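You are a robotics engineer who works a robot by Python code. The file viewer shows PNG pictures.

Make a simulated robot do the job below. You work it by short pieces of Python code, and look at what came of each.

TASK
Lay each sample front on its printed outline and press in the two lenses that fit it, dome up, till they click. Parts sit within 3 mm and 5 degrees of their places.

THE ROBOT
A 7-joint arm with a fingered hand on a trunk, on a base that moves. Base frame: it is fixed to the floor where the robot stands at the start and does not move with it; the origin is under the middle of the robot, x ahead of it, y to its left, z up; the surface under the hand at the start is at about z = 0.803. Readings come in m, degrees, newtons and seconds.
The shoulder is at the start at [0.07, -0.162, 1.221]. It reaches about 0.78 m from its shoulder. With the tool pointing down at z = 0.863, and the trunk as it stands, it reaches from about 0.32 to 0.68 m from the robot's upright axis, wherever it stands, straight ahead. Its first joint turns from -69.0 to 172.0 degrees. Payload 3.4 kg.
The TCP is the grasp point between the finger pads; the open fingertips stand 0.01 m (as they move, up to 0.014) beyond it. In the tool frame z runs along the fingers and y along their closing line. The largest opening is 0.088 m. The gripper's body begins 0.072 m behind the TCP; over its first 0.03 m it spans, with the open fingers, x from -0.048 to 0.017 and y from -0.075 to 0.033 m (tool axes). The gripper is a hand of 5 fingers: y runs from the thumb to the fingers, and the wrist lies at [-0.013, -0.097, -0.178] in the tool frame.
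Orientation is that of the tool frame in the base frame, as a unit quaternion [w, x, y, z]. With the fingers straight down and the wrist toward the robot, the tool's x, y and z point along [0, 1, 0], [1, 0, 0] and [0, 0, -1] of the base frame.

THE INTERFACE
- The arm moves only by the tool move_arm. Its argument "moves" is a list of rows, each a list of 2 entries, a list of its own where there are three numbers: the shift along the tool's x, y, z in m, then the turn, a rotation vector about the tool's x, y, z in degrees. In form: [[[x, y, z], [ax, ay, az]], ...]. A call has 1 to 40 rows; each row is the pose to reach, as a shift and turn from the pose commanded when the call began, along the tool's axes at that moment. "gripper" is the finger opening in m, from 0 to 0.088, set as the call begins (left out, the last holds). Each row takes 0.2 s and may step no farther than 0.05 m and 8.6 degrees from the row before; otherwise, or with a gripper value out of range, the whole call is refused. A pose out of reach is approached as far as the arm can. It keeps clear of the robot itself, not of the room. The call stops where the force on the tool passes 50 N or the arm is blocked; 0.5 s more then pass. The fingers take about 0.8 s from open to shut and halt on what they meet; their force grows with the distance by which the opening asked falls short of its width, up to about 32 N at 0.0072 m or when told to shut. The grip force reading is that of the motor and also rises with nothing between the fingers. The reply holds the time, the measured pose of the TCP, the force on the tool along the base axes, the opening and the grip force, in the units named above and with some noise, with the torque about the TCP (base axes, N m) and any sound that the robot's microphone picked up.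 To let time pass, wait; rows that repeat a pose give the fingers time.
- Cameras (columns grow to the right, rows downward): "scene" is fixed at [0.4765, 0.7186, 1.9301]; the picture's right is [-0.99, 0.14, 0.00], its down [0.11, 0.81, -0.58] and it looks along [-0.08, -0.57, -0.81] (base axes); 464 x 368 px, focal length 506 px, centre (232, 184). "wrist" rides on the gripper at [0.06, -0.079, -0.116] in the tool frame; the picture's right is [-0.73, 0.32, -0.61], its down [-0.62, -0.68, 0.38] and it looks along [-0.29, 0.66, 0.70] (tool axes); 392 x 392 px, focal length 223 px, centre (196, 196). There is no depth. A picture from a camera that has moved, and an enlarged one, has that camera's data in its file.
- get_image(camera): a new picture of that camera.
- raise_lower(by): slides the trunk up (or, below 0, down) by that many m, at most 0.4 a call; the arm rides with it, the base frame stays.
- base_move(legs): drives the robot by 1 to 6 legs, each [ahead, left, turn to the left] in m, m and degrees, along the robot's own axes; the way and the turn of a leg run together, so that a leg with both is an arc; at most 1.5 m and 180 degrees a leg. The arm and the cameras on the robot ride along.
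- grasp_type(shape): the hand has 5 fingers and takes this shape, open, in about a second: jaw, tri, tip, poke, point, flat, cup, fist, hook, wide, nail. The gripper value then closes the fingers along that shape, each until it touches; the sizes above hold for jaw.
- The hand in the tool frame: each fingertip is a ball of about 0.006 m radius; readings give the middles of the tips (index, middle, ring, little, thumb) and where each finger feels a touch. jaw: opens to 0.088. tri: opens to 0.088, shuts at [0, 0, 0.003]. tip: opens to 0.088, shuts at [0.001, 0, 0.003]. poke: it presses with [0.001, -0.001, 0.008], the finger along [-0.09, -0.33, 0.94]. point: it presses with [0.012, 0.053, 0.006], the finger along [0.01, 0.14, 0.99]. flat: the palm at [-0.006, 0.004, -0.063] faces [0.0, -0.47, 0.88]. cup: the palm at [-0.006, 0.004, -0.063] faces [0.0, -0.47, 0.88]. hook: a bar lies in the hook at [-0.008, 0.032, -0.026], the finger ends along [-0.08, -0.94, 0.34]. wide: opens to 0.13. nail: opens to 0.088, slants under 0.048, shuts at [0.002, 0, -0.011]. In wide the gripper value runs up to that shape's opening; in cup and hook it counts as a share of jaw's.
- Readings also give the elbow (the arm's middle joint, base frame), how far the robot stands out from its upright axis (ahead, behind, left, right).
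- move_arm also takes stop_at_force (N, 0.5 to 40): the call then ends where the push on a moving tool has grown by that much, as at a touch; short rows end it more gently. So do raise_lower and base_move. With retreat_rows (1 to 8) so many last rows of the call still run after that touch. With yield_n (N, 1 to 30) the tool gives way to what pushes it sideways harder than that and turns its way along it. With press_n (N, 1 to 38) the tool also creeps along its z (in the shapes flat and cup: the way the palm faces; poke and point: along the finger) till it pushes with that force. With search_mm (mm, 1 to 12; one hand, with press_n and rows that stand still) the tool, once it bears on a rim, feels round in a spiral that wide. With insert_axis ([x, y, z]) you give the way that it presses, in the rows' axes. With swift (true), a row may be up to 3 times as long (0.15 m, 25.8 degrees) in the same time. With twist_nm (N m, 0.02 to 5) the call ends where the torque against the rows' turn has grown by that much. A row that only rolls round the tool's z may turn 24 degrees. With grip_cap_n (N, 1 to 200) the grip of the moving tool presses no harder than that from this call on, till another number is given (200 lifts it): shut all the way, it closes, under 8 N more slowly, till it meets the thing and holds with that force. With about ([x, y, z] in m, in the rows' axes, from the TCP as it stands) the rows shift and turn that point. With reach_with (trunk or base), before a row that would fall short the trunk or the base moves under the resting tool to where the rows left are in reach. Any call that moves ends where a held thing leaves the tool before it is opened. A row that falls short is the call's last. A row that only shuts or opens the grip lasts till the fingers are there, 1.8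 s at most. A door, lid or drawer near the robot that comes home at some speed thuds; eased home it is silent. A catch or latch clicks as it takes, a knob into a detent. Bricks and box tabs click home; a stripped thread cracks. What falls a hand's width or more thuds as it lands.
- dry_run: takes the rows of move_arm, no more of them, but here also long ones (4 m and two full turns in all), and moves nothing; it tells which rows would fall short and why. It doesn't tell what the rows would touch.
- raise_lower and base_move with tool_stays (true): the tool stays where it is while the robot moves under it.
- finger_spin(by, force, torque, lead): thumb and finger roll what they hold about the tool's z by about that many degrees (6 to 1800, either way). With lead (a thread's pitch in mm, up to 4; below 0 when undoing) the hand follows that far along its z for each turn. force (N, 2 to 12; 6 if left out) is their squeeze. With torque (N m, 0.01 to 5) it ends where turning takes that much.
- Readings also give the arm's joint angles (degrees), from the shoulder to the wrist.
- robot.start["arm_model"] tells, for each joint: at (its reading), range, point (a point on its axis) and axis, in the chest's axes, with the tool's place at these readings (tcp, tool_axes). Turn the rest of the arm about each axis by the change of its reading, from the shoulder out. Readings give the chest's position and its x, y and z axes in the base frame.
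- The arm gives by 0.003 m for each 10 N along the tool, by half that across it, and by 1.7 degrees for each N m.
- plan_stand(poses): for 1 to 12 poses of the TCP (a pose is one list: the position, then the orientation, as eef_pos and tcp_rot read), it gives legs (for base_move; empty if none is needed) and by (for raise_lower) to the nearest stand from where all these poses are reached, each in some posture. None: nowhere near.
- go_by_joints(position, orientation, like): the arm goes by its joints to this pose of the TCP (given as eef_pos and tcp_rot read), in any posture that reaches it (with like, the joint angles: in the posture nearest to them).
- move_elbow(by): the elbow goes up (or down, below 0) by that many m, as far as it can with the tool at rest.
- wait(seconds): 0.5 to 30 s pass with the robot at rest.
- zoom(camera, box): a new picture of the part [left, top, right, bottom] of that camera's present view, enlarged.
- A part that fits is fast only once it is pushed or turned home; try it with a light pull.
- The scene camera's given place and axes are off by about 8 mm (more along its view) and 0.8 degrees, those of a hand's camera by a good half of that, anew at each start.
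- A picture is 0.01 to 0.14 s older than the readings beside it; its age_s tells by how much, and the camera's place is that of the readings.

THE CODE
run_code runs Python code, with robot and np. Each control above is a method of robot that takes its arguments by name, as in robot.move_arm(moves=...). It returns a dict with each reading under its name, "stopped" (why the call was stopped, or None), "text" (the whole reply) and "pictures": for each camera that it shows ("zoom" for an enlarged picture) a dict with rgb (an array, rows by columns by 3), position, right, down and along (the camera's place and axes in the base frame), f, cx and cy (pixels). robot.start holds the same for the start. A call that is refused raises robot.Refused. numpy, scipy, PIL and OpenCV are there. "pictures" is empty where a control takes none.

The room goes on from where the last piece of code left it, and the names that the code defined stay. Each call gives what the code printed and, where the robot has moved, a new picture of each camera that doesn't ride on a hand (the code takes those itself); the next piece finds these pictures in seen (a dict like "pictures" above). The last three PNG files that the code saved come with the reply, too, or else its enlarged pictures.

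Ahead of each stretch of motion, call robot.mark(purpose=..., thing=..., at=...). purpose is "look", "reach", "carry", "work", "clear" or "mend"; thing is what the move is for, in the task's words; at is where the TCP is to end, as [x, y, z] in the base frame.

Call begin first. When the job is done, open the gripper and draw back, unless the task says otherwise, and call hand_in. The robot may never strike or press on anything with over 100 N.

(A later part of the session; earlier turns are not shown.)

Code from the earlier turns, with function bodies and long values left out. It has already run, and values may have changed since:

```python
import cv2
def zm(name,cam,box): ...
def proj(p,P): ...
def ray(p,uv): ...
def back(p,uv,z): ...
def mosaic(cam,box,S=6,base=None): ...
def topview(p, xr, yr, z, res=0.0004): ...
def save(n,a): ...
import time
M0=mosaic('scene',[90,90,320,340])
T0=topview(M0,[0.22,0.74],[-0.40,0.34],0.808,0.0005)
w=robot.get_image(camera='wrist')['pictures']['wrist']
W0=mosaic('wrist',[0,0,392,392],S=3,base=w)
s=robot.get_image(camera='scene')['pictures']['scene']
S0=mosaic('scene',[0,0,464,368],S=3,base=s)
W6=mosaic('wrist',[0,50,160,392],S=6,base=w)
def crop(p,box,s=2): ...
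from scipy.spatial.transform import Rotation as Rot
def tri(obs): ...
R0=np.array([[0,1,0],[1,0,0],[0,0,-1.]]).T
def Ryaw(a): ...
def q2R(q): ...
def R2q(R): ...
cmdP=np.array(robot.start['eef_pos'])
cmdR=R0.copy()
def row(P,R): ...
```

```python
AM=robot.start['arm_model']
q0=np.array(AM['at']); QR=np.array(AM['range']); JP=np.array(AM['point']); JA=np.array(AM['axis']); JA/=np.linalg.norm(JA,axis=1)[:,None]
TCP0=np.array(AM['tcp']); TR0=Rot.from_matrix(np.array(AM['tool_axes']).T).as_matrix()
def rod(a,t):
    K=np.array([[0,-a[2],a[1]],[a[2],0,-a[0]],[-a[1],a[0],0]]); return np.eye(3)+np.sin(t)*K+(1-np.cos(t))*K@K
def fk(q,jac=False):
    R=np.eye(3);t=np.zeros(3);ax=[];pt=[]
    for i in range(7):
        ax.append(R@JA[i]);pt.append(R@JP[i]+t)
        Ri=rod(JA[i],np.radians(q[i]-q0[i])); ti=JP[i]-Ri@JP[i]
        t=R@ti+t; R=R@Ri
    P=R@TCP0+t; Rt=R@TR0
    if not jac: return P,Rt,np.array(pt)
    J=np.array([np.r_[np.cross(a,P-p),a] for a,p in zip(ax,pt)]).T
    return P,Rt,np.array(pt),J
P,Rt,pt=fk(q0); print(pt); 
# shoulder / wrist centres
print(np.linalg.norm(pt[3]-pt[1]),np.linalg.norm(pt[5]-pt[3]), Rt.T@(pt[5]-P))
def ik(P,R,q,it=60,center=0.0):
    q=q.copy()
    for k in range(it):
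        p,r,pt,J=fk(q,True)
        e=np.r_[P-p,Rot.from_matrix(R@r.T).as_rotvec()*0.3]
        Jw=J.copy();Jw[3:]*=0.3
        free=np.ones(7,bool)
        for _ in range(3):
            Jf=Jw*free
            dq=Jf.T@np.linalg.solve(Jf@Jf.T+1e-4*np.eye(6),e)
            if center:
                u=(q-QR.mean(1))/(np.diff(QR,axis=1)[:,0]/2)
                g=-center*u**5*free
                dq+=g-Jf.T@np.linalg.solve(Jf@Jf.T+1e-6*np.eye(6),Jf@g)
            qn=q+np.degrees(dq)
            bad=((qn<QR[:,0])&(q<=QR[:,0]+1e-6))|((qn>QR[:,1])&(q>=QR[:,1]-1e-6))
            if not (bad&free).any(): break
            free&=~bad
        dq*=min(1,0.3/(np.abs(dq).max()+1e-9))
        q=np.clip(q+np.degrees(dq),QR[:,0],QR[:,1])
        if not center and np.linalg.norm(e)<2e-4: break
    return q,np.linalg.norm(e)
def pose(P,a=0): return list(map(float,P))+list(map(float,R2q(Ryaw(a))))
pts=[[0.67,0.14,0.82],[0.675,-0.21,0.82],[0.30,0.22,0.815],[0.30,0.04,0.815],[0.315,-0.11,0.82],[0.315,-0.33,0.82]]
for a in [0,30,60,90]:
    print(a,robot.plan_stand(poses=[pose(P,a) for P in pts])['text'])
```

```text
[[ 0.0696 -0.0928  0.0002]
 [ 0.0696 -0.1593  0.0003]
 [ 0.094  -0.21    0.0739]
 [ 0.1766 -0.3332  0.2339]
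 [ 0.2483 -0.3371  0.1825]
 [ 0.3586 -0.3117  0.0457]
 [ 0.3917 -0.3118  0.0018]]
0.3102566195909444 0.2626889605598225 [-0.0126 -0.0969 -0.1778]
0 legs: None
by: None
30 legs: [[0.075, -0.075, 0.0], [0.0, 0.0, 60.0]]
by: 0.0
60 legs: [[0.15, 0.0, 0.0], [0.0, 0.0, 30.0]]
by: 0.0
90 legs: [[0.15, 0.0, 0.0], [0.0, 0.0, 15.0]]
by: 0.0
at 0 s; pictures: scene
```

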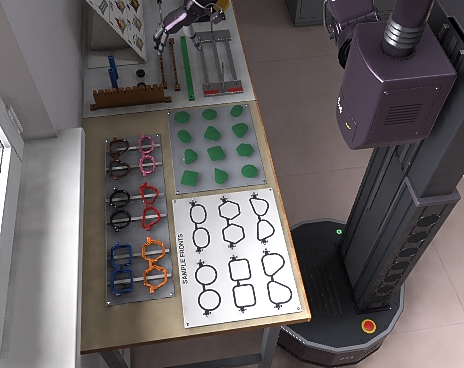

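```python
def Rz(a): return Rot.from_euler('z',a,degrees=True).as_matrix()
def to_chest(P,R,st):
    bx,by,h,dz=st
    Rb=Rz(h); return Rb.T@(np.array(P)-np.array([bx,by,1.2194+dz])),Rb.T@R
keys=dict(brown=([0.675,-0.175,0.82],0),blue=([0.67,0.11,0.82],0),black=([0.67,-0.03,0.82],0),red=([0.59,-0.03,0.82],0),avi=([0.30,0.255,0.815],0),aviR=([0.30,0.185,0.815],0),cat=([0.30,0.01,0.815],0),rnd=([0.465,0.25,0.815],0),l1=([0.315,-0.11,0.82],0),l2=([0.315,-0.33,0.82],-30),l3=([0.48,-0.33,0.82],20),l4=([0.32,-0.26,0.82],25))
rng=np.random.default_rng(0)
QRs=QR.copy()
def sols(P,R,n=40):
    out=[]
    for i in range(n):
        q=rng.uniform(QR[:,0],QR[:,1]); q[3]=80; q[4]*=0.7;q[6]*=0.7
        q,e=ik(P,R,q,40)
        if e<1e-3: out.append(q)
    return np.array(out)
st=(0.0,0.08,25,0.0)
for k,(P,a) in keys.items():
    Pc,Rc=to_chest(P,Ryaw(a),st)
    S=sols(Pc,Rc,60)
    if len(S)==0: print(k,'none');continue
    el=np.array([fk(q)[2][3] for q in S]); mg=np.minimum(S-QR[:,0],QR[:,1]-S)[:,[0,1,2,4,5,6]].min(1)
    o=np.argsort(el[:,2]); o=[i for i in o if mg[i]>8]
    print(k,Pc,len(S))
    for i in [o[j] for j in np.linspace(0,len(o)-1,5).astype(int)] if o else []: print('   ',np.round(S[i]),el[i],round(mg[i]))
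```

```text
brown [ 0.504  -0.5164 -0.3994] 37
    [ 27.  28.  31.  60.  17. -62. -16.] [ 0.2105 -0.3171 -0.2267] 19
    [ 24.  32.  23.  60.  23. -60. -10.] [ 0.1974 -0.3337 -0.2222] 21
    [ 21.  48.  -6.  60.  41. -50.   9.] [ 0.1709 -0.3866 -0.1851] 31
    [ 78.  18. 127.  60. 131.  43.  93.] [ 0.3459 -0.2767 -0.078 ] 20
    [  81.   62. -135.   60.   74.  -11.   55.] [ 0.2292 -0.4218 -0.0433] 12
blue [ 0.6199 -0.256  -0.3994] 45
    [ 35.   4.   7.  65. -11. -64.  18.] [ 0.2675 -0.1874 -0.237 ] 17
    [ 37.  -3.  21.  65. -20. -62.   8.] [ 0.2749 -0.1525 -0.2322] 19
    [ 42. -12.  41.  65. -31. -56.  -5.] [ 0.2903 -0.1124 -0.2127] 11
    [ 56.  36. -74.  65.  32. -56.  68.] [ 0.2947 -0.3194 -0.141 ] 25
    [  85.   29. -136.   65.   54.  -35.   99.] [ 0.3457 -0.2939 -0.0437] 11
black [ 0.5607 -0.3828 -0.3994] 34
    [ 28.  13.  23.  72.   1. -66.  -1.] [ 0.2331 -0.2386 -0.2511] 15
    [ 26.  36. -13.  72.  21. -60.  29.] [ 0.2056 -0.3348 -0.2164] 21
    [ 29.  42. -26.  72.  27. -57.  38.] [ 0.2065 -0.3589 -0.1938] 24
    [  72.   55. -109.   72.   44.  -35.   78.] [ 0.2575 -0.396  -0.0698] 38
    [  87.   49. -138.   72.   44.  -26.   96.] [ 0.2866 -0.3786 -0.0329] 9
red [ 0.4882 -0.349  -0.3994] 42
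    [  8.  27.   5.  96.  12. -72.  24.] [ 0.1372 -0.3002 -0.2677] 9
    [  9.  41. -12.  96.  19. -67.  42.] [ 0.1355 -0.3594 -0.2275] 14
    [ 21.  57. -40.  96.  25. -59.  63.] [ 0.1561 -0.4099 -0.1609] 22
    [  61.   65.  -98.   96. -153.   48.  -90.] [ 0.2046 -0.4278 -0.0769] 11
    [  89.   58. -139.   96. -155.   41.  -68.] [ 0.2504 -0.4105 -0.0222] 8
avi [ 0.3459  0.0318 -0.4044] 35
aviR [ 0.3163 -0.0316 -0.4044] 12
cat [ 0.2423 -0.1902 -0.4044] 21
    [-41.   0.   0. 143. -16. -68.  27.] [-0.1124 -0.1606 -0.251 ] 13
    [-41.   0.   0. 143. -16. -68.  27.] [-0.1124 -0.1606 -0.251 ] 13
    [-41.   0.   0. 143. -16. -68.  27.] [-0.1124 -0.1606 -0.251 ] 13
    [-41.   0.   0. 143. -16. -68.  27.] [-0.1124 -0.1606 -0.251 ] 13
    [-41.  -2.   1. 143. -15. -67.  24.] [-0.1122 -0.1506 -0.251 ] 14
rnd [ 0.4933 -0.0424 -0.4044] 38
    [  84.   13. -131.   96. -138.   71.  -47.] [ 0.3721 -0.2058 -0.0506] 10
    [  84.   13. -131.   96. -138.   71.  -47.] [ 0.3721 -0.2058 -0.0506] 10
    [  86.   11. -134.   96.   43.  -69.  136.] [ 0.3747 -0.1974 -0.0413] 12
    [  86.   11. -134.   96.   43.  -69.  136.] [ 0.3747 -0.1974 -0.0413] 12
    [  88.    8. -138.   96.   45.  -66.  139.] [ 0.3773 -0.1856 -0.0299] 9
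l1 [ 0.2052 -0.3053 -0.3994] 46
    [-33. -15.  45. 140.  24. -70. -17.] [-0.0783 -0.1003 -0.266 ] 8
    [-48.   7.  28. 140.  16. -60.  15.] [-0.142  -0.2092 -0.221 ] 18
    [-55.  21.  20. 140.   8. -56.  36.] [-0.1479 -0.2815 -0.1842] 11
    [149.  94. 133. 140. -24. -69. 122.] [ 0.064  -0.4659 -0.0468] 12
    [  57.   85. -138.  140.  -25.  -72.  129.] [ 0.0952 -0.4657 -0.0409] 9
l2 [ 0.1122 -0.5047 -0.3994] 53
    [-25.   2.  75. 116.  32. -73.  -9.] [-0.0523 -0.1969 -0.2825] 8
    [-27.   2.  73. 116.  32. -71.  -7.] [-0.0632 -0.2003 -0.2771] 10
    [ -48.   12.   57.  116. -146.   57. -163.] [-0.1394 -0.2472 -0.2114] 9
    [  57.  111. -136.  116.  155.   41.  -30.] [-0.0177 -0.4553  0.0321] 9
    [  14.  103. -106.  116.  148.   49.   -9.] [ 0.0525 -0.4667  0.0388] 16
l3 [ 0.2618 -0.5744 -0.3994] 57
    [-25.  41.  49.  77.  71. -63. -46.] [-0.007  -0.3801 -0.2038] 18
    [-46.  56.  35.  77.  96. -40. -43.] [-0.0269 -0.4258 -0.1258] 20
    [  66.   96. -127.   77. -154.  -18. -114.] [ 0.0531 -0.4689 -0.0103] 10
    [-14.  96. -58.  77.  54.  23.  46.] [ 0.0856 -0.4691  0.0039] 51
    [-50. 101. -33.  77.  72.  31.  38.] [ 0.1192 -0.4654  0.0111] 16
l4 [ 0.1463 -0.4434 -0.3994] 49
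    [-40.  12.  63. 111.  69. -73. -50.] [-0.1127 -0.2497 -0.2339] 8
    [-45.  15.  59. 111.  71. -67. -48.] [-0.1273 -0.2617 -0.2165] 14
    [-57.  22.  52. 111.  77. -52. -43.] [-0.153  -0.2983 -0.1653] 9
    [124.  73. 128. 111. 105.  58.  -8.] [ 0.1384 -0.4608  0.0255] 19
    [  16.  103. -107.  111.   97.   37.  -14.] [ 0.0495 -0.4662  0.0409] 40
at 0 s; pictures: none, as the robot has not moved
```

```python
def best_margin(P,R,q=None):
    # scan j3 fixed, solve the other six
    best=(-99,None)
    q=np.array([20,40,-10,90,20,-50,30.]) if q is None else q.copy()
    res=[]
    for seq in ([-10,-35,-60,-85,-110,-130],[15,40]):
        qq=q.copy()
        for j3 in seq:
            qq[2]=j3
            for k in range(25):
                p,r,pt,J=fk(qq,True)
                e=np.r_[P-p,Rot.from_matrix(R@r.T).as_rotvec()*0.3]
                if np.linalg.norm(e)<5e-4: break
                J[3:]*=0.3;J[:,2]=0
                dq=J.T@np.linalg.solve(J@J.T+1e-4*np.eye(6),e); dq*=min(1,0.4/np.abs(dq).max()); qq=qq+np.degrees(dq)
            if np.linalg.norm(e)<1e-3:
                m=np.minimum(qq-QR[:,0],QR[:,1]-qq); m[1]=min(m[1],85-qq[1]); m[3]=min(m[3]*1.0,qq[3]-20)
                me=(-0.2-pt[3][1])*200+10
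                res.append((min(m.min(),me),qq.copy(),pt[3]))
    if not res: return (-99,None,None)
    return max(res,key=lambda t:t[0])
t0=time.time()
out=[]
for bx in [-0.03,0.0]:
  for by in [0.1,0.16,0.22]:
    for h in [0,15]:
      for dz in [-0.05,0.03]:
        st=(bx,by,h,dz)
        ms=[round(best_margin(*to_chest(P,Ryaw(a),st))[0]) for k,(P,a) in keys.items()]
        print(st,ms,min(ms))
print(list(keys),time.time()-t0)
```

```text
(-0.03, 0.1, 0, -0.05) [-99, -99, 12, 29, -56, -59, -8, -7, 5, -10, 22, -9] -99
(-0.03, 0.1, 0, 0.03) [-99, -99, -99, 24, -53, -7, 6, -10, 19, 26, 32, 27] -99
(-0.03, 0.1, 15, -0.05) [24, 21, 37, 32, -60, -54, -8, 4, -4, -24, 18, -24] -60
(-0.03, 0.1, 15, 0.03) [-99, 2, 21, 37, -7, -4, 12, 8, 15, -10, 28, -10] -99
(-0.03, 0.16, 0, -0.05) [-99, -2, 14, 35, -58, -63, 1, 3, 10, -7, 25, -7] -99
(-0.03, 0.16, 0, 0.03) [-99, -99, -99, 30, -7, -6, 13, 2, 23, 34, -99, 30] -99
(-0.03, 0.16, 15, -0.05) [5, 30, 37, 26, -57, -19, -4, 14, -16, -25, 20, -23] -57
(-0.03, 0.16, 15, 0.03) [-99, 16, 17, 34, -7, -1, 12, 13, 17, -11, 8, -9] -99
(-0.03, 0.22, 0, -0.05) [-99, 9, 4, 38, -61, -12, 3, 8, 17, 13, -99, -8] -99
(-0.03, 0.22, 0, 0.03) [-99, -99, -99, 35, -7, 4, 18, 12, 25, 30, -99, 26] -99
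(-0.03, 0.22, 15, -0.05) [-99, 36, 31, 27, -18, -9, -6, 13, -22, -23, -99, -20] -99
(-0.03, 0.22, 15, 0.03) [-99, 20, 5, 35, -1, 0, 15, 17, -8, -10, -99, -6] -99
(0.0, 0.1, 0, -0.05) [23, -2, 21, 33, -59, -56, -12, -8, 0, -11, 25, -9] -59
(0.0, 0.1, 0, 0.03) [-99, -99, 10, 29, -58, -52, 7, -8, 15, 30, 29, 33] -99
(0.0, 0.1, 15, -0.05) [30, 25, 37, 28, -14, -60, -7, 3, -3, -26, -9, -26] -60
(0.0, 0.1, 15, 0.03) [21, 18, 37, 35, -12, -8, 9, 5, 12, -11, 29, -11] -12
(0.0, 0.16, 0, -0.05) [6, 10, 27, 37, -54, -59, -4, 2, 5, -3, 20, -3] -59
(0.0, 0.16, 0, 0.03) [-99, -4, 11, 35, -53, -7, 13, 2, 19, 26, 19, 4] -99
(0.0, 0.16, 15, -0.05) [29, 34, 33, 22, -59, -45, -7, 9, -17, -26, 10, -25] -59
(0.0, 0.16, 15, 0.03) [-7, 28, 35, 30, -10, 1, 9, 12, 10, -46, 23, -45] -46
(0.0, 0.22, 0, -0.05) [-99, 19, 30, 37, -59, -11, -1, 7, -11, 2, 5, 6] -99
(0.0, 0.22, 0, 0.03) [-99, 8, -2, 40, -7, 6, 14, 10, 26, 2, -99, 26] -99
(0.0, 0.22, 15, -0.05) [5, 37, 29, 21, -50, -16, -4, 8, -24, -26, 8, -22] -50
(0.0, 0.22, 15, 0.03) [-99, 35, 29, 31, 1, 1, 12, 12, -9, -15, -99, -8] -99
['brown', 'blue', 'black', 'red', 'avi', 'aviR', 'cat', 'rnd', 'l1', 'l2', 'l3', 'l4'] 22.889822483062744
at 0 s; pictures: none, as the robot has not moved
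```

```python
print(list(keys))
for bx,by,h in [(0,0.16,0),(0,0.16,10),(0,0.22,10),(-0.05,0.2,10),(-0.10,0.2,0),(-0.1,0.15,10)]:
    for dz in [-0.12,-0.04,0.04,0.10,0.16]:
        st=(bx,by,h,dz)
        ms=[round(best_margin(*to_chest(P,Ryaw(a),st))[0]) for k,(P,a) in keys.items()]
        print(st,' '.join('%4d'%m for m in ms))
    print()
```

```text
['brown', 'blue', 'black', 'red', 'avi', 'aviR', 'cat', 'rnd', 'l1', 'l2', 'l3', 'l4']
(0, 0.16, 0, -0.12)   23   14   30   33  -27  -58  -14    1   -4  -25   16  -23
(0, 0.16, 0, -0.04)    0    9   26   37  -57  -60   -1    3    7   -8   21   -8
(0, 0.16, 0, 0.04)  -99  -99    5   34   -5   -5   15    4   21   29   15   31
(0, 0.16, 0, 0.1)  -99  -99  -99   27   -1    7   26    0   34   41  -99   32
(0, 0.16, 0, 0.16)  -99  -99  -99    0    2   10   31   -8   37   37  -99   37

(0, 0.16, 10, -0.12)   30   30   36   24  -58  -57  -18    8  -25 -115   -1  -34
(0, 0.16, 10, -0.04)   22   27   39   29  -59  -50   -4    8  -12  -22   21  -21
(0, 0.16, 10, 0.04)  -99   18   26   36  -11    3   12    7   20   -8   20   -8
(0, 0.16, 10, 0.1)  -99  -99  -99   40    1    5   25   11   27   32  -99   17
(0, 0.16, 10, 0.16)  -99  -99  -99   21    4   14   35    5   33   37  -99   40

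(0, 0.22, 10, -0.12)   18   34   31   19  -55  -42  -14   11  -33 -118    8  -33
(0, 0.22, 10, -0.04)  -99   33   37   25  -54  -13   -1   10  -19  -21    5  -19
(0, 0.22, 10, 0.04)  -99   26   19   36    1    5   15   14   10   -7  -99    6
(0, 0.22, 10, 0.1)  -99  -99  -99   39    3   16   28   15   24   40  -99   20
(0, 0.22, 10, 0.16)  -99  -99  -99   13   13   17   38   16   32   28  -99   14

(-0.05, 0.2, 10, -0.12)  -99   27   27   27  -60  -12   -8   17  -24  -38   14  -26
(-0.05, 0.2, 10, -0.04)  -99   17   10   33  -11  -13    4   16  -12  -86  -99   11
(-0.05, 0.2, 10, 0.04)  -99  -99  -99   38   -1    2   19   16   29   18  -99   22
(-0.05, 0.2, 10, 0.1)  -99  -99  -99   17    3   15   32   16   33   38  -99   35
(-0.05, 0.2, 10, 0.16)  -99  -99  -99  -99   12   18   41    8   42   27  -99   13

(-0.1, 0.2, 0, -0.12)  -99  -99  -99   30  -63    5    6    8   10    0  -99   15
(-0.1, 0.2, 0, -0.04)  -99  -99  -99   16    1    3   16    8   24   24  -99   14
(-0.1, 0.2, 0, 0.04)  -99  -99  -99  -99    2    7   25    3   31   32  -99   28
(-0.1, 0.2, 0, 0.1)  -99  -99  -99  -99    7   12   31   -5   39   37  -99   26
(-0.1, 0.2, 0, 0.16)  -99  -99  -99  -99    6   18   39  -99   41    8  -99  -99

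(-0.1, 0.15, 10, -0.12)  -99  -99  -99   37  -54    1    0   12    3  -21   17  -19
(-0.1, 0.15, 10, -0.04)  -99  -99  -99   36    2   -2   10   11   10   -8  -99   -9
(-0.1, 0.15, 10, 0.04)  -99  -99  -99   13    3    2   16    8   30   31  -99   31
(-0.1, 0.15, 10, 0.1)  -99  -99  -99  -99    5    8   25    0   40   42  -99   33
(-0.1, 0.15, 10, 0.16)  -99  -99  -99  -99    6   15   33  -99   36   33  -99   23
at 0 s; pictures: none, as the robot has not moved
```

```python
for uv in [(841,985),(827,1100),(792,985),(783,1085)]:
    d=ray(S0,np.array(uv,float)); 
    print(uv,[ (S0['position']+d*(y-S0['position'][1])/d[1]) for y in (0.31,0.28,0.25)])
save('c1',crop(S0,[700,880,1250,1104],2.5))
keys=dict(brown=([0.68,-0.207,0.82],0),blue=([0.67,0.14,0.82],0),black=([0.675,-0.03,0.82],0),pink=([0.60,-0.21,0.82],0),avi=([0.31,0.217,0.815],0),aviL=([0.30,0.255,0.815],50),aviR=([0.30,0.175,0.815],0),sq=([0.385,0.217,0.815],0),cat=([0.30,0.01,0.815],10),catL=([0.30,0.08,0.815],-10),rnd=([0.47,0.22,0.815],0),l1=([0.315,-0.11,0.82],0),l2=([0.315,-0.33,0.82],-30),l3=([0.48,-0.33,0.82],-30),l4=([0.32,-0.26,0.82],25))
print(' '*24,' '.join('%5s'%k for k in keys))
for bx,by,h in [(-0.01,0.17,10),(-0.01,0.2,10),(-0.01,0.18,18),(-0.01,0.22,18)]:
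    for dz in [-0.10,-0.03,0.04,0.08,0.14]:
        st=(bx,by,h,dz)
        ms=[round(best_margin(*to_chest(P,Ryaw(a),st))[0]) for k,(P,a) in keys.items()]
        print('%-24s'%str(st),' '.join('%5d'%m for m in ms))
    print()
```

```text
(841, 985) [array([0.3015, 0.31  , 0.7203]), array([0.2886, 0.28  , 0.6315]), array([0.2758, 0.25  , 0.5426])]
(827, 1100) [array([0.2892, 0.31  , 0.3864]), array([0.2754, 0.28  , 0.2731]), array([0.2617, 0.25  , 0.1598])]
(792, 985) [array([0.3428, 0.31  , 0.7361]), array([0.3329, 0.28  , 0.6484]), array([0.3231, 0.25  , 0.5607])]
(783, 1085) [array([0.337 , 0.31  , 0.4597]), array([0.3267, 0.28  , 0.3518]), array([0.3165, 0.25  , 0.2438])]
                         brown  blue black  pink   avi  aviL  aviR    sq   cat  catL   rnd    l1    l2    l3    l4
(-0.01, 0.17, 10, -0.1)      8    24    37    21   -59     4   -62    -1   -12   -20    13    -1   -60    -1   -30
(-0.01, 0.17, 10, -0.03)   -99    21    35    28   -48    14   -10    -2     0    -1    13   -11   -20    27   -19
(-0.01, 0.17, 10, 0.04)    -99    11    15    23    -1    19     4     2    14     3    14    22    -8    34    -5
(-0.01, 0.17, 10, 0.08)    -99   -99   -99     1     1    25    10     5    23     9    15    28    35    35    11
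(-0.01, 0.17, 10, 0.14)    -99   -99   -99   -99    10    25    11    14    38    20    14    33    35     5    40

(-0.01, 0.2, 10, -0.1)     -99    29    37    21   -61     0   -24    -2   -10   -24    12   -26   -31     6   -50
(-0.01, 0.2, 10, -0.03)    -99    25    33    29   -10    10   -12    -3     2    -3    13   -14   -19    27   -64
(-0.01, 0.2, 10, 0.04)     -99    16    10    11     4    22     4     2    16    13    17    17    -7    36     6
(-0.01, 0.2, 10, 0.08)     -99   -99   -99   -99     8    27    12    10    24    12    17    25    37    23    13
(-0.01, 0.2, 10, 0.14)     -99   -99   -99   -99    11    30    15    15    36    22    20    32    39   -99    32

(-0.01, 0.18, 18, -0.1)     14    31    27    15   -54    -2   -28    -6   -13   -26     8   -32   -35   -17   -96
(-0.01, 0.18, 18, -0.03)   -99    34    32    23   -14     8   -15    -6    -1    -5    10   -32   -22    -8   -21
(-0.01, 0.18, 18, 0.04)    -99    28    26    25     0    18     0    -2    14    12    14     3   -10    31   -49
(-0.01, 0.18, 18, 0.08)    -99    14     7     6     7    25     8     6    22    14    17    14    22    32     6
(-0.01, 0.18, 18, 0.14)    -99   -99   -99   -99     9    32    17    12    34    18    21    24    35    -8    30

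(-0.01, 0.22, 18, -0.1)    -99    34    24    17   -25    -6   -18    -8   -18   -18     8   -74   -37   -15  -223
(-0.01, 0.22, 18, -0.03)   -99    37    33    25   -16     5    -1    -6    -4    -3    11   -20   -22     8   -18
(-0.01, 0.22, 18, 0.04)    -99    32    20     5     0    18     2     0    16    11    15    -8   -27    28    -5
(-0.01, 0.22, 18, 0.08)    -99    18   -99   -99     8    27    10     8    21    20    17    19    23    12    27
(-0.01, 0.22, 18, 0.14)    -99   -99   -99   -99    17    38    21    20    29    21    23    22    31   -99    19
at 0 s; pictures: c1.png
```

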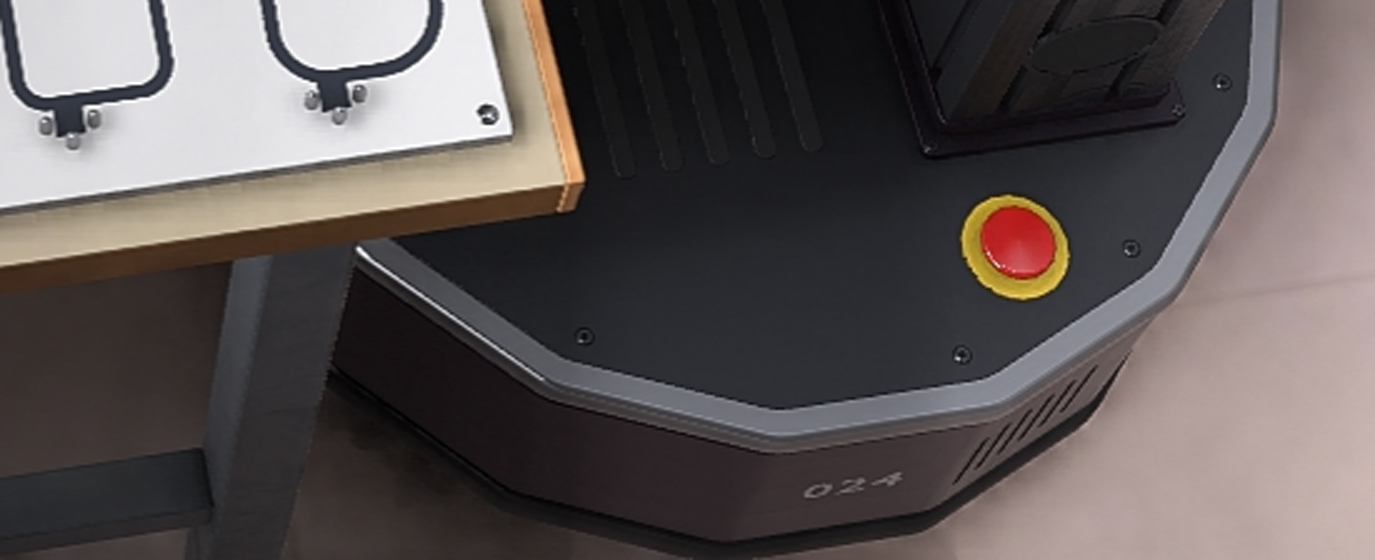

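```python
robot.mark(purpose='reach',thing='pink sample front',at=[0.60,-0.205,0.822])
r=robot.grasp_type(shape='tip'); print(r['text'])
last=r
stA=(0.001,-0.002,0,0.0)
for k,(P,a) in dict(pre=([0.57,-0.21,0.93],0),pink=([0.60,-0.21,0.82],0),oval=([0.475,0.045,0.815],0),brown=([0.68,-0.207,0.82],0)).items():
    m,q,el=best_margin(*to_chest(P,Ryaw(a),stA)); print(k,m,q,el)
w=robot.get_image(camera='wrist')['pictures']['wrist']
W1=mosaic('wrist',[0,0,392,392],S=3,base=w); save('w1',W1['rgb'])
S1=mosaic('scene',[130,0,240,70],S=6); save('s1',cv2.resize(S1['rgb'],None,fx=2,fy=2,interpolation=cv2.INTER_CUBIC))
```

```text
clock: 0.9
eef_pos: [0.4558, -0.3047, 1.0871]
tcp_rot: [-0.001, 0.707, 0.707, 0.0]
ft_force: [-0.6, 0.9, 0.7]
torque: [-0.01, -0.01, 0.01]
finger_gap: 0.086
gripper_force: 0.1
shape: tip
fingertips: [[0.0009, 0.0484, 0.0017], [-0.0078, -0.003, -0.0356], [-0.0208, -0.0056, -0.0419], [-0.0309, -0.007, -0.0478], [0.0, -0.0506, 0.0007]]
joint angles: [-18.5, 146.9, -11.9, 121.7, 68.5, -8.3, 77.5]
elbow: [0.1741, -0.3365, 1.4532]
trunk travel left (down, up): [-0.707, 0.233]
robot x, y, heading: [-0.0021, -0.0023, -0.1]
stands out: [0.512, 0.261, 0.261, 0.405]
chest position: [0.001, -0.0023, 1.2194]
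chest axes: [[1.0, 0.0, -0.0003], [0.0, 1.0, 0.0019], [0.0003, -0.0019, 1.0]]
pre 32.87966899879303 [  88.2108   50.3828 -110.       96.9363   49.6362  -48.1203   67.3393] [ 0.2869 -0.3802 -0.0157]
pink 37.951674705317416 [ 60.0063  40.7608 -85.      74.1994  40.607  -42.7899  53.7091] [ 0.2896 -0.3398 -0.1234]
oval 7.880892170681022 [  68.7079   13.2706 -110.       95.0667   26.4934  -73.1191  103.4738] [ 0.352  -0.2044 -0.12  ]
brown 14.906521795320145 [ 58.5895  19.8957 -60.      34.9065  48.3292 -39.7816  16.9054] [ 0.3322 -0.2415 -0.1431]
at 1 s; pictures: scene, w1.png, s1.png
```

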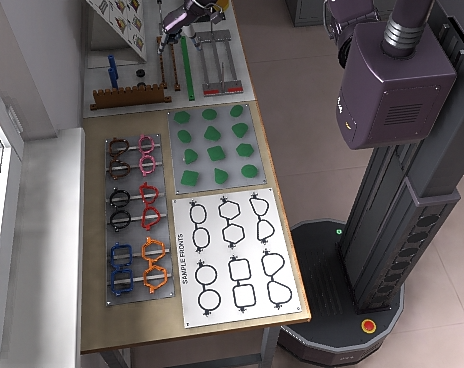

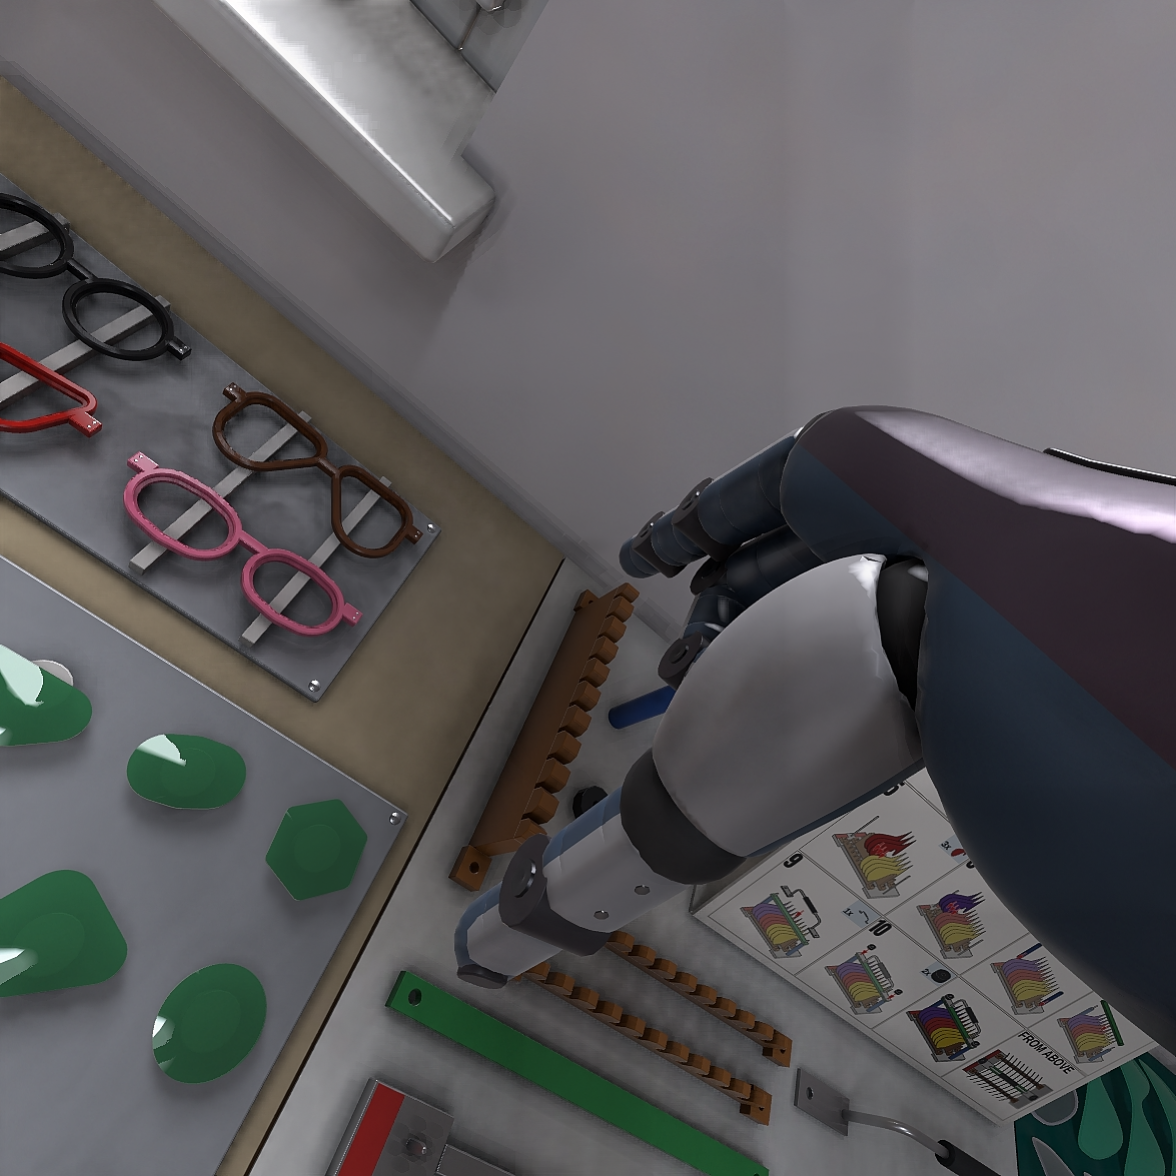

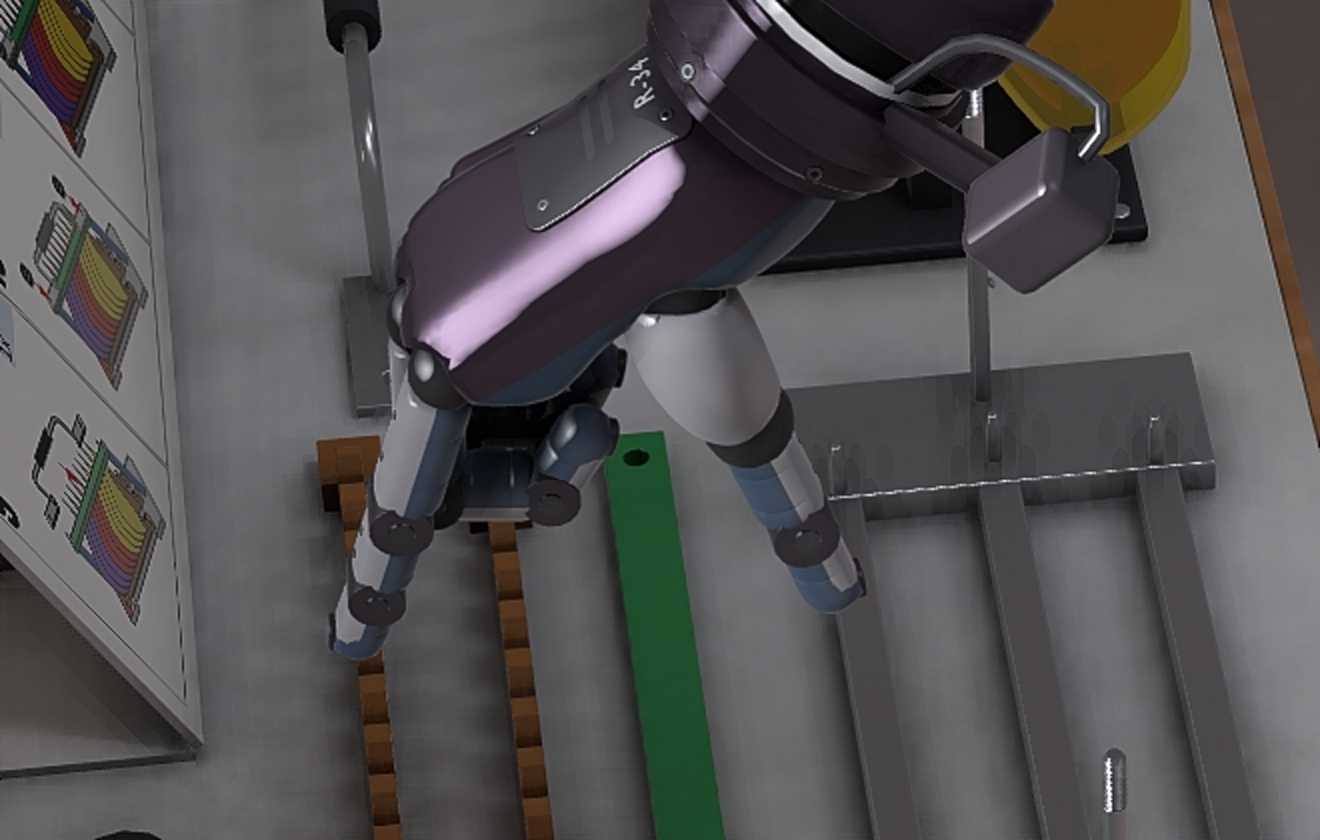

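```python
qs=np.array(last['joint angles'])
Pc,Rc=to_chest([0.54,-0.215,0.95],R0,stA)
for j3 in [-60,-85]:
    q,e=ik(Pc,Rc,np.array([60,50,j3,100,45,-50,65.]))
    print(np.round(q),e)
    for s in np.linspace(0,1,8):
        p,r,pt=fk(qs+(q-qs)*s); print('  ',p+[0,0,1.2194],pt[3]+[0,0,1.2194],r[:,2])
```

```text
[ 62.  56. -70. 106.  45. -66.  54.] 3.720456106953255e-06
   [ 0.4554 -0.3001  1.0871] [ 0.177  -0.3325  1.4537] [-0.0011 -0.0028 -1.    ]
   [ 0.4435 -0.3793  1.0956] [ 0.1214 -0.3884  1.4225] [ 0.0923 -0.0122 -0.9957]
   [ 0.4269 -0.4278  1.0721] [ 0.0832 -0.4311  1.3687] [ 0.1275  0.0094 -0.9918]
   [ 0.4223 -0.4394  1.0281] [ 0.0699 -0.4584  1.3022] [ 0.1218  0.0578 -0.9909]
   [ 0.4363 -0.415   0.9813] [ 0.0845 -0.4688  1.235 ] [ 0.0884  0.1109 -0.9899]
   [ 0.4661 -0.3617  0.9475] [ 0.1242 -0.462   1.1792] [ 0.0408  0.1364 -0.9898]
   [ 0.5034 -0.2905  0.9364] [ 0.1816 -0.4386  1.1442] [ 0.0007  0.1044 -0.9945]
   [ 0.539 -0.213  0.95 ] [ 0.2461 -0.4003  1.1357] [ 0. -0. -1.]
[ 71.  57. -84. 106.  47. -62.  59.] 2.3430704447678858e-06
   [ 0.4554 -0.3001  1.0871] [ 0.177  -0.3325  1.4537] [-0.0011 -0.0028 -1.    ]
   [ 0.4395 -0.3857  1.0976] [ 0.1162 -0.3883  1.4238] [ 0.0984 -0.0018 -0.9951]
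   [ 0.419  -0.4354  1.0714] [ 0.075  -0.431   1.3693] [ 0.1369  0.0361 -0.9899]
   [ 0.4136 -0.4436  1.0232] [ 0.0621 -0.4583  1.302 ] [ 0.1319  0.1026 -0.9859]
   [ 0.4298 -0.4132  0.9739] [ 0.0799 -0.469   1.236 ] [ 0.0948  0.168  -0.9812]
   [ 0.4625 -0.355   0.941 ] [ 0.1244 -0.4627  1.1848] [ 0.0397  0.1924 -0.9805]
   [ 0.5017 -0.2835  0.933 ] [ 0.186  -0.4403  1.1585] [-0.0055  0.141  -0.99  ]
   [ 0.539 -0.213  0.95 ] [ 0.252  -0.4036  1.1619] [ 0. -0. -1.]
at 1 s; pictures: none, as the robot has not moved
```

```python
r=robot.go_by_joints(position=[0.55,-0.212,0.945],orientation=[float(v) for v in R2q(R0)],like=[62,54,-72,104,45,-63,54]); print(r['text']); last=r
cmdP=np.array([0.55,-0.212,0.945]); cmdR=R0.copy()
V={}
def view(name,box=(0,0,392,392),S=4,rd=None):
    r=robot.get_image(camera='wrist'); w=r['pictures']['wrist']
    m=mosaic('wrist',list(box),S=S,base=w); m['rd']={k:v for k,v in (rd or last).items() if k!='pictures'}
    V[name]=m; save(name,m['rgb']); return m
V['v0']=W6; W6['rd']={k:v for k,v in robot.start.items() if k!='pictures'}
m=view('v1')
print({k:v for k,v in m.items() if k not in('rgb','rd')})
```

```text
clock: 4.7
eef_pos: [0.55, -0.2127, 0.9449]
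tcp_rot: [-0.002, 0.709, 0.705, 0.0]
ft_force: [-0.5, -0.7, -0.2]
torque: [-0.03, 0.0, 0.06]
finger_gap: 0.086
gripper_force: 0.0
shape: tip
fingertips: [[0.0009, 0.0484, 0.0017], [-0.0075, -0.0028, -0.04], [-0.0206, -0.0058, -0.0462], [-0.0307, -0.0074, -0.0519], [0.0, -0.0506, 0.0007]]
joint angles: [60.2, 53.4, -68.5, 103.5, 44.0, -66.6, 52.7]
elbow: [0.2521, -0.3962, 1.1293]
trunk travel left (down, up): [-0.707, 0.233]
robot x, y, heading: [-0.0021, -0.0023, -0.1]
stands out: [0.606, 0.261, 0.261, 0.468]
chest position: [0.0015, -0.0022, 1.2198]
chest axes: [[1.0, 0.0, -0.0007], [0.0, 1.0, 0.0019], [0.0007, -0.0019, 1.0]]
{'position': array([ 0.4713, -0.154 ,  1.0608]), 'right': array([ 0.3222, -0.7284,  0.6046]), 'down': array([-0.6847, -0.6204, -0.3826]), 'along': array([ 0.6538, -0.2907, -0.6987]), 'f': 891.6, 'cx': 784.0, 'cy': 784.0, 'age_s': 0.028}
at 5 s; pictures: scene, v1.png
```

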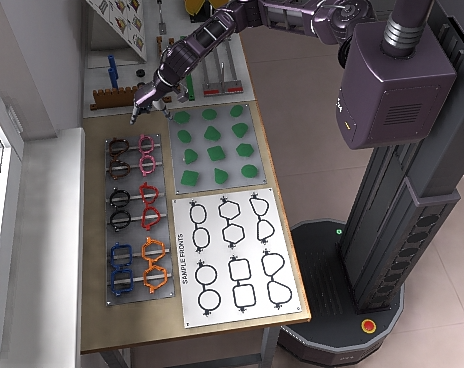

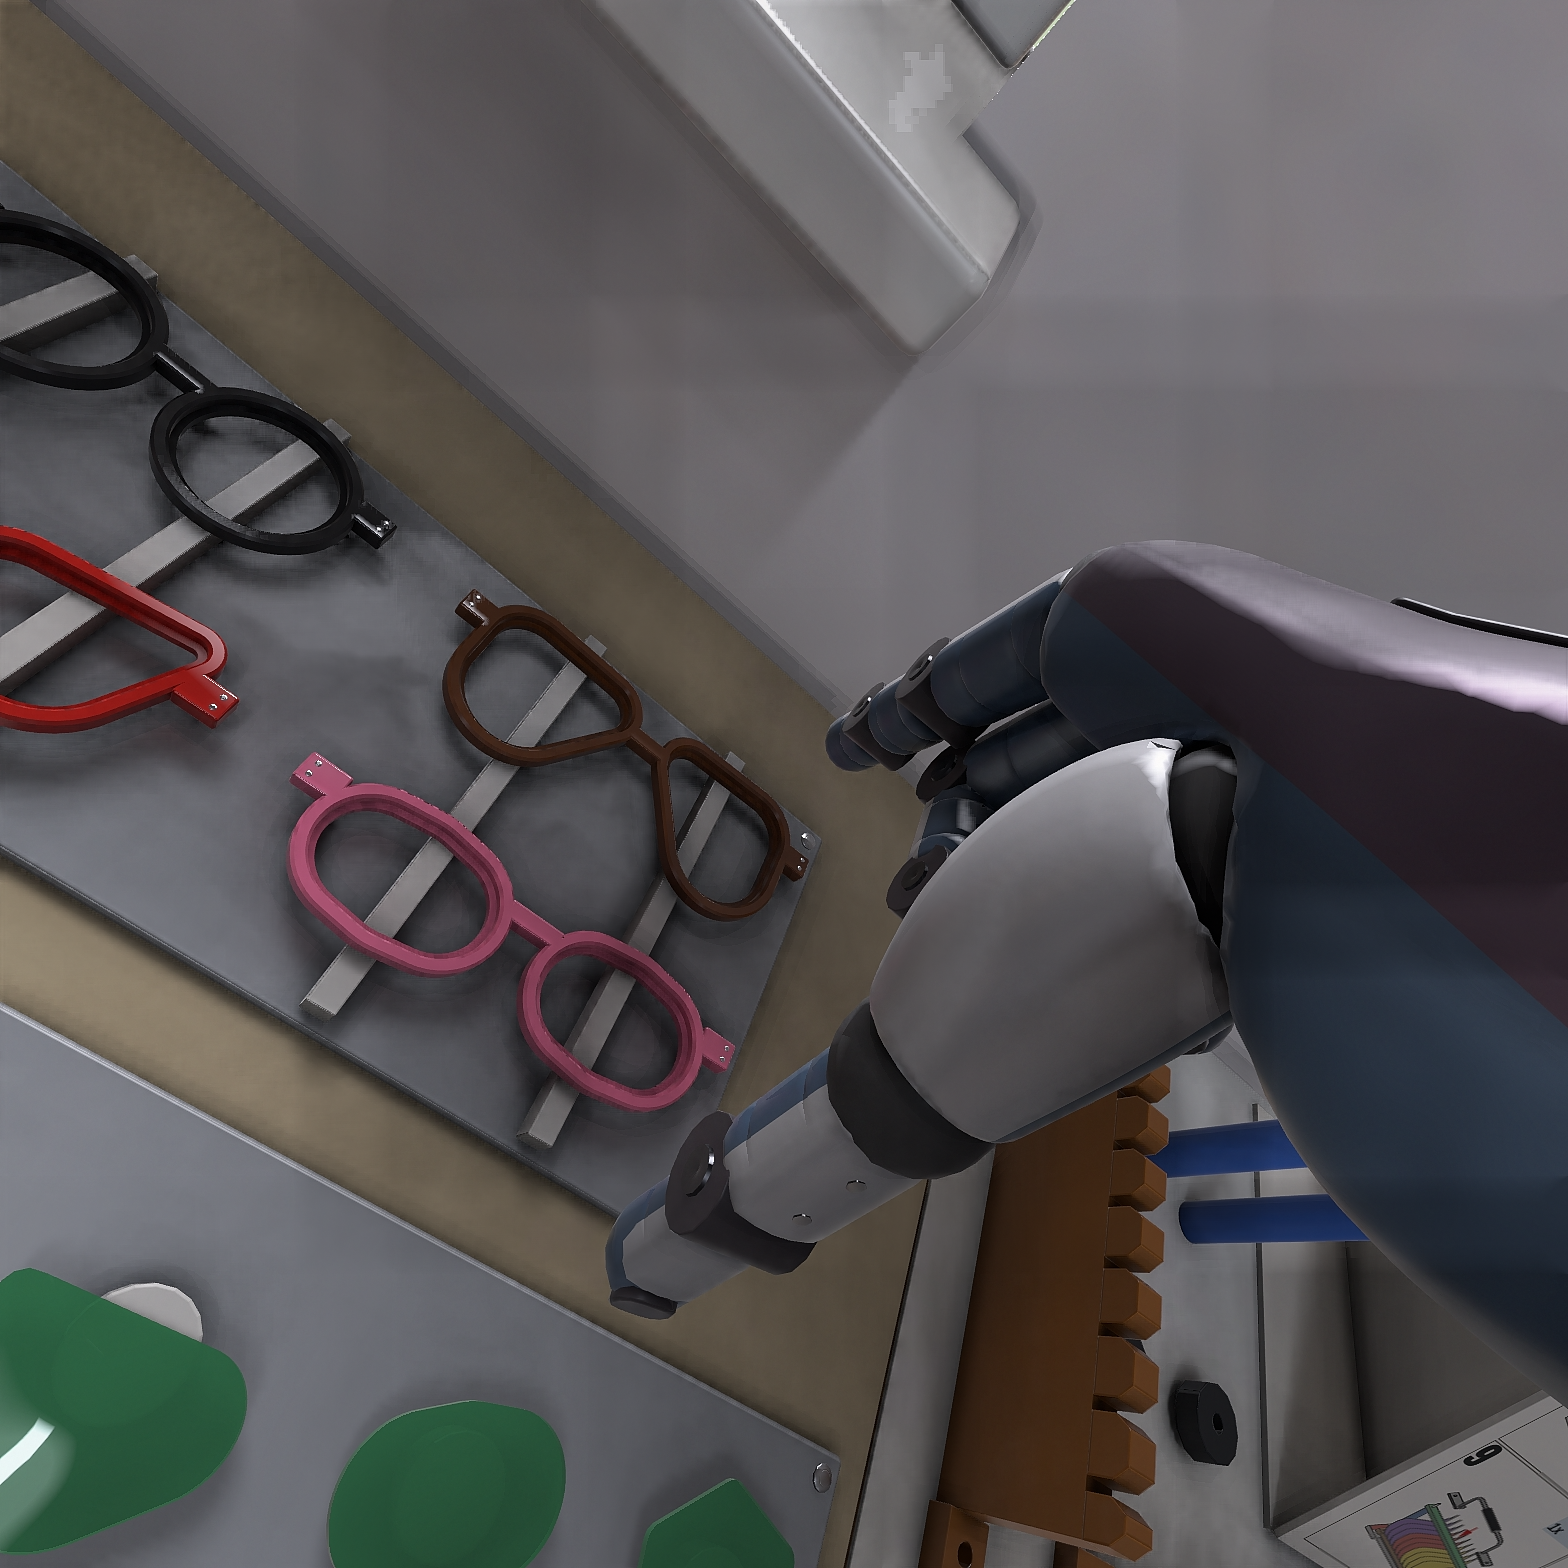

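```python
def camR(p): return np.array([p['right'],p['down'],p['along']]).T
for k in ['v0','v1']:
    m=V[k]; Rt=q2R(m['rd']['tcp_rot']); print(Rt.T@(m['position']-m['rd']['eef_pos'])); print(Rt.T@camR(m))
m=V['v1']; Rt=q2R(m['rd']['tcp_rot']); Pt=np.array(m['rd']['eef_pos'])
img=m['rgb'].copy()
for i in (0,4):
    P=Pt+Rt@np.array(m['rd']['fingertips'][i]); uv=proj(m,P); rr=0.006*m['f']/((P-m['position'])@m['along']); print(uv,rr)
    cv2.circle(img,(int(uv[0]*16),int(uv[1]*16)),int(rr*16),(255,255,0),1,cv2.LINE_AA,4)
a=cv2.resize(img[660:840,780:960],None,fx=4,fy=4,interpolation=cv2.INTER_CUBIC); b=cv2.resize(img[1160:1340,580:760],None,fx=4,fy=4,interpolation=cv2.INTER_CUBIC)
save('c1',np.hstack([a,b]))
V6=mosaic('wrist',[60,170,200,300],S=6); save('c2',cv2.resize(V6['rgb'],None,fx=1.8,fy=1.8,interpolation=cv2.INTER_CUBIC))
```

```text
[ 0.0599 -0.0777 -0.115 ]
[[-0.7258 -0.6233 -0.291 ]
 [ 0.3228 -0.6821  0.6562]
 [-0.6075  0.3824  0.6963]]
[ 0.0586 -0.0794 -0.1155]
[[-0.7249 -0.6253 -0.289 ]
 [ 0.3246 -0.6801  0.6574]
 [-0.6076  0.3828  0.696 ]]
[843.034  754.8718] 29.3547901719163
[ 640.323 1254.212] 45.83290970479187
at 5 s; pictures: c1.png, c2.png
```

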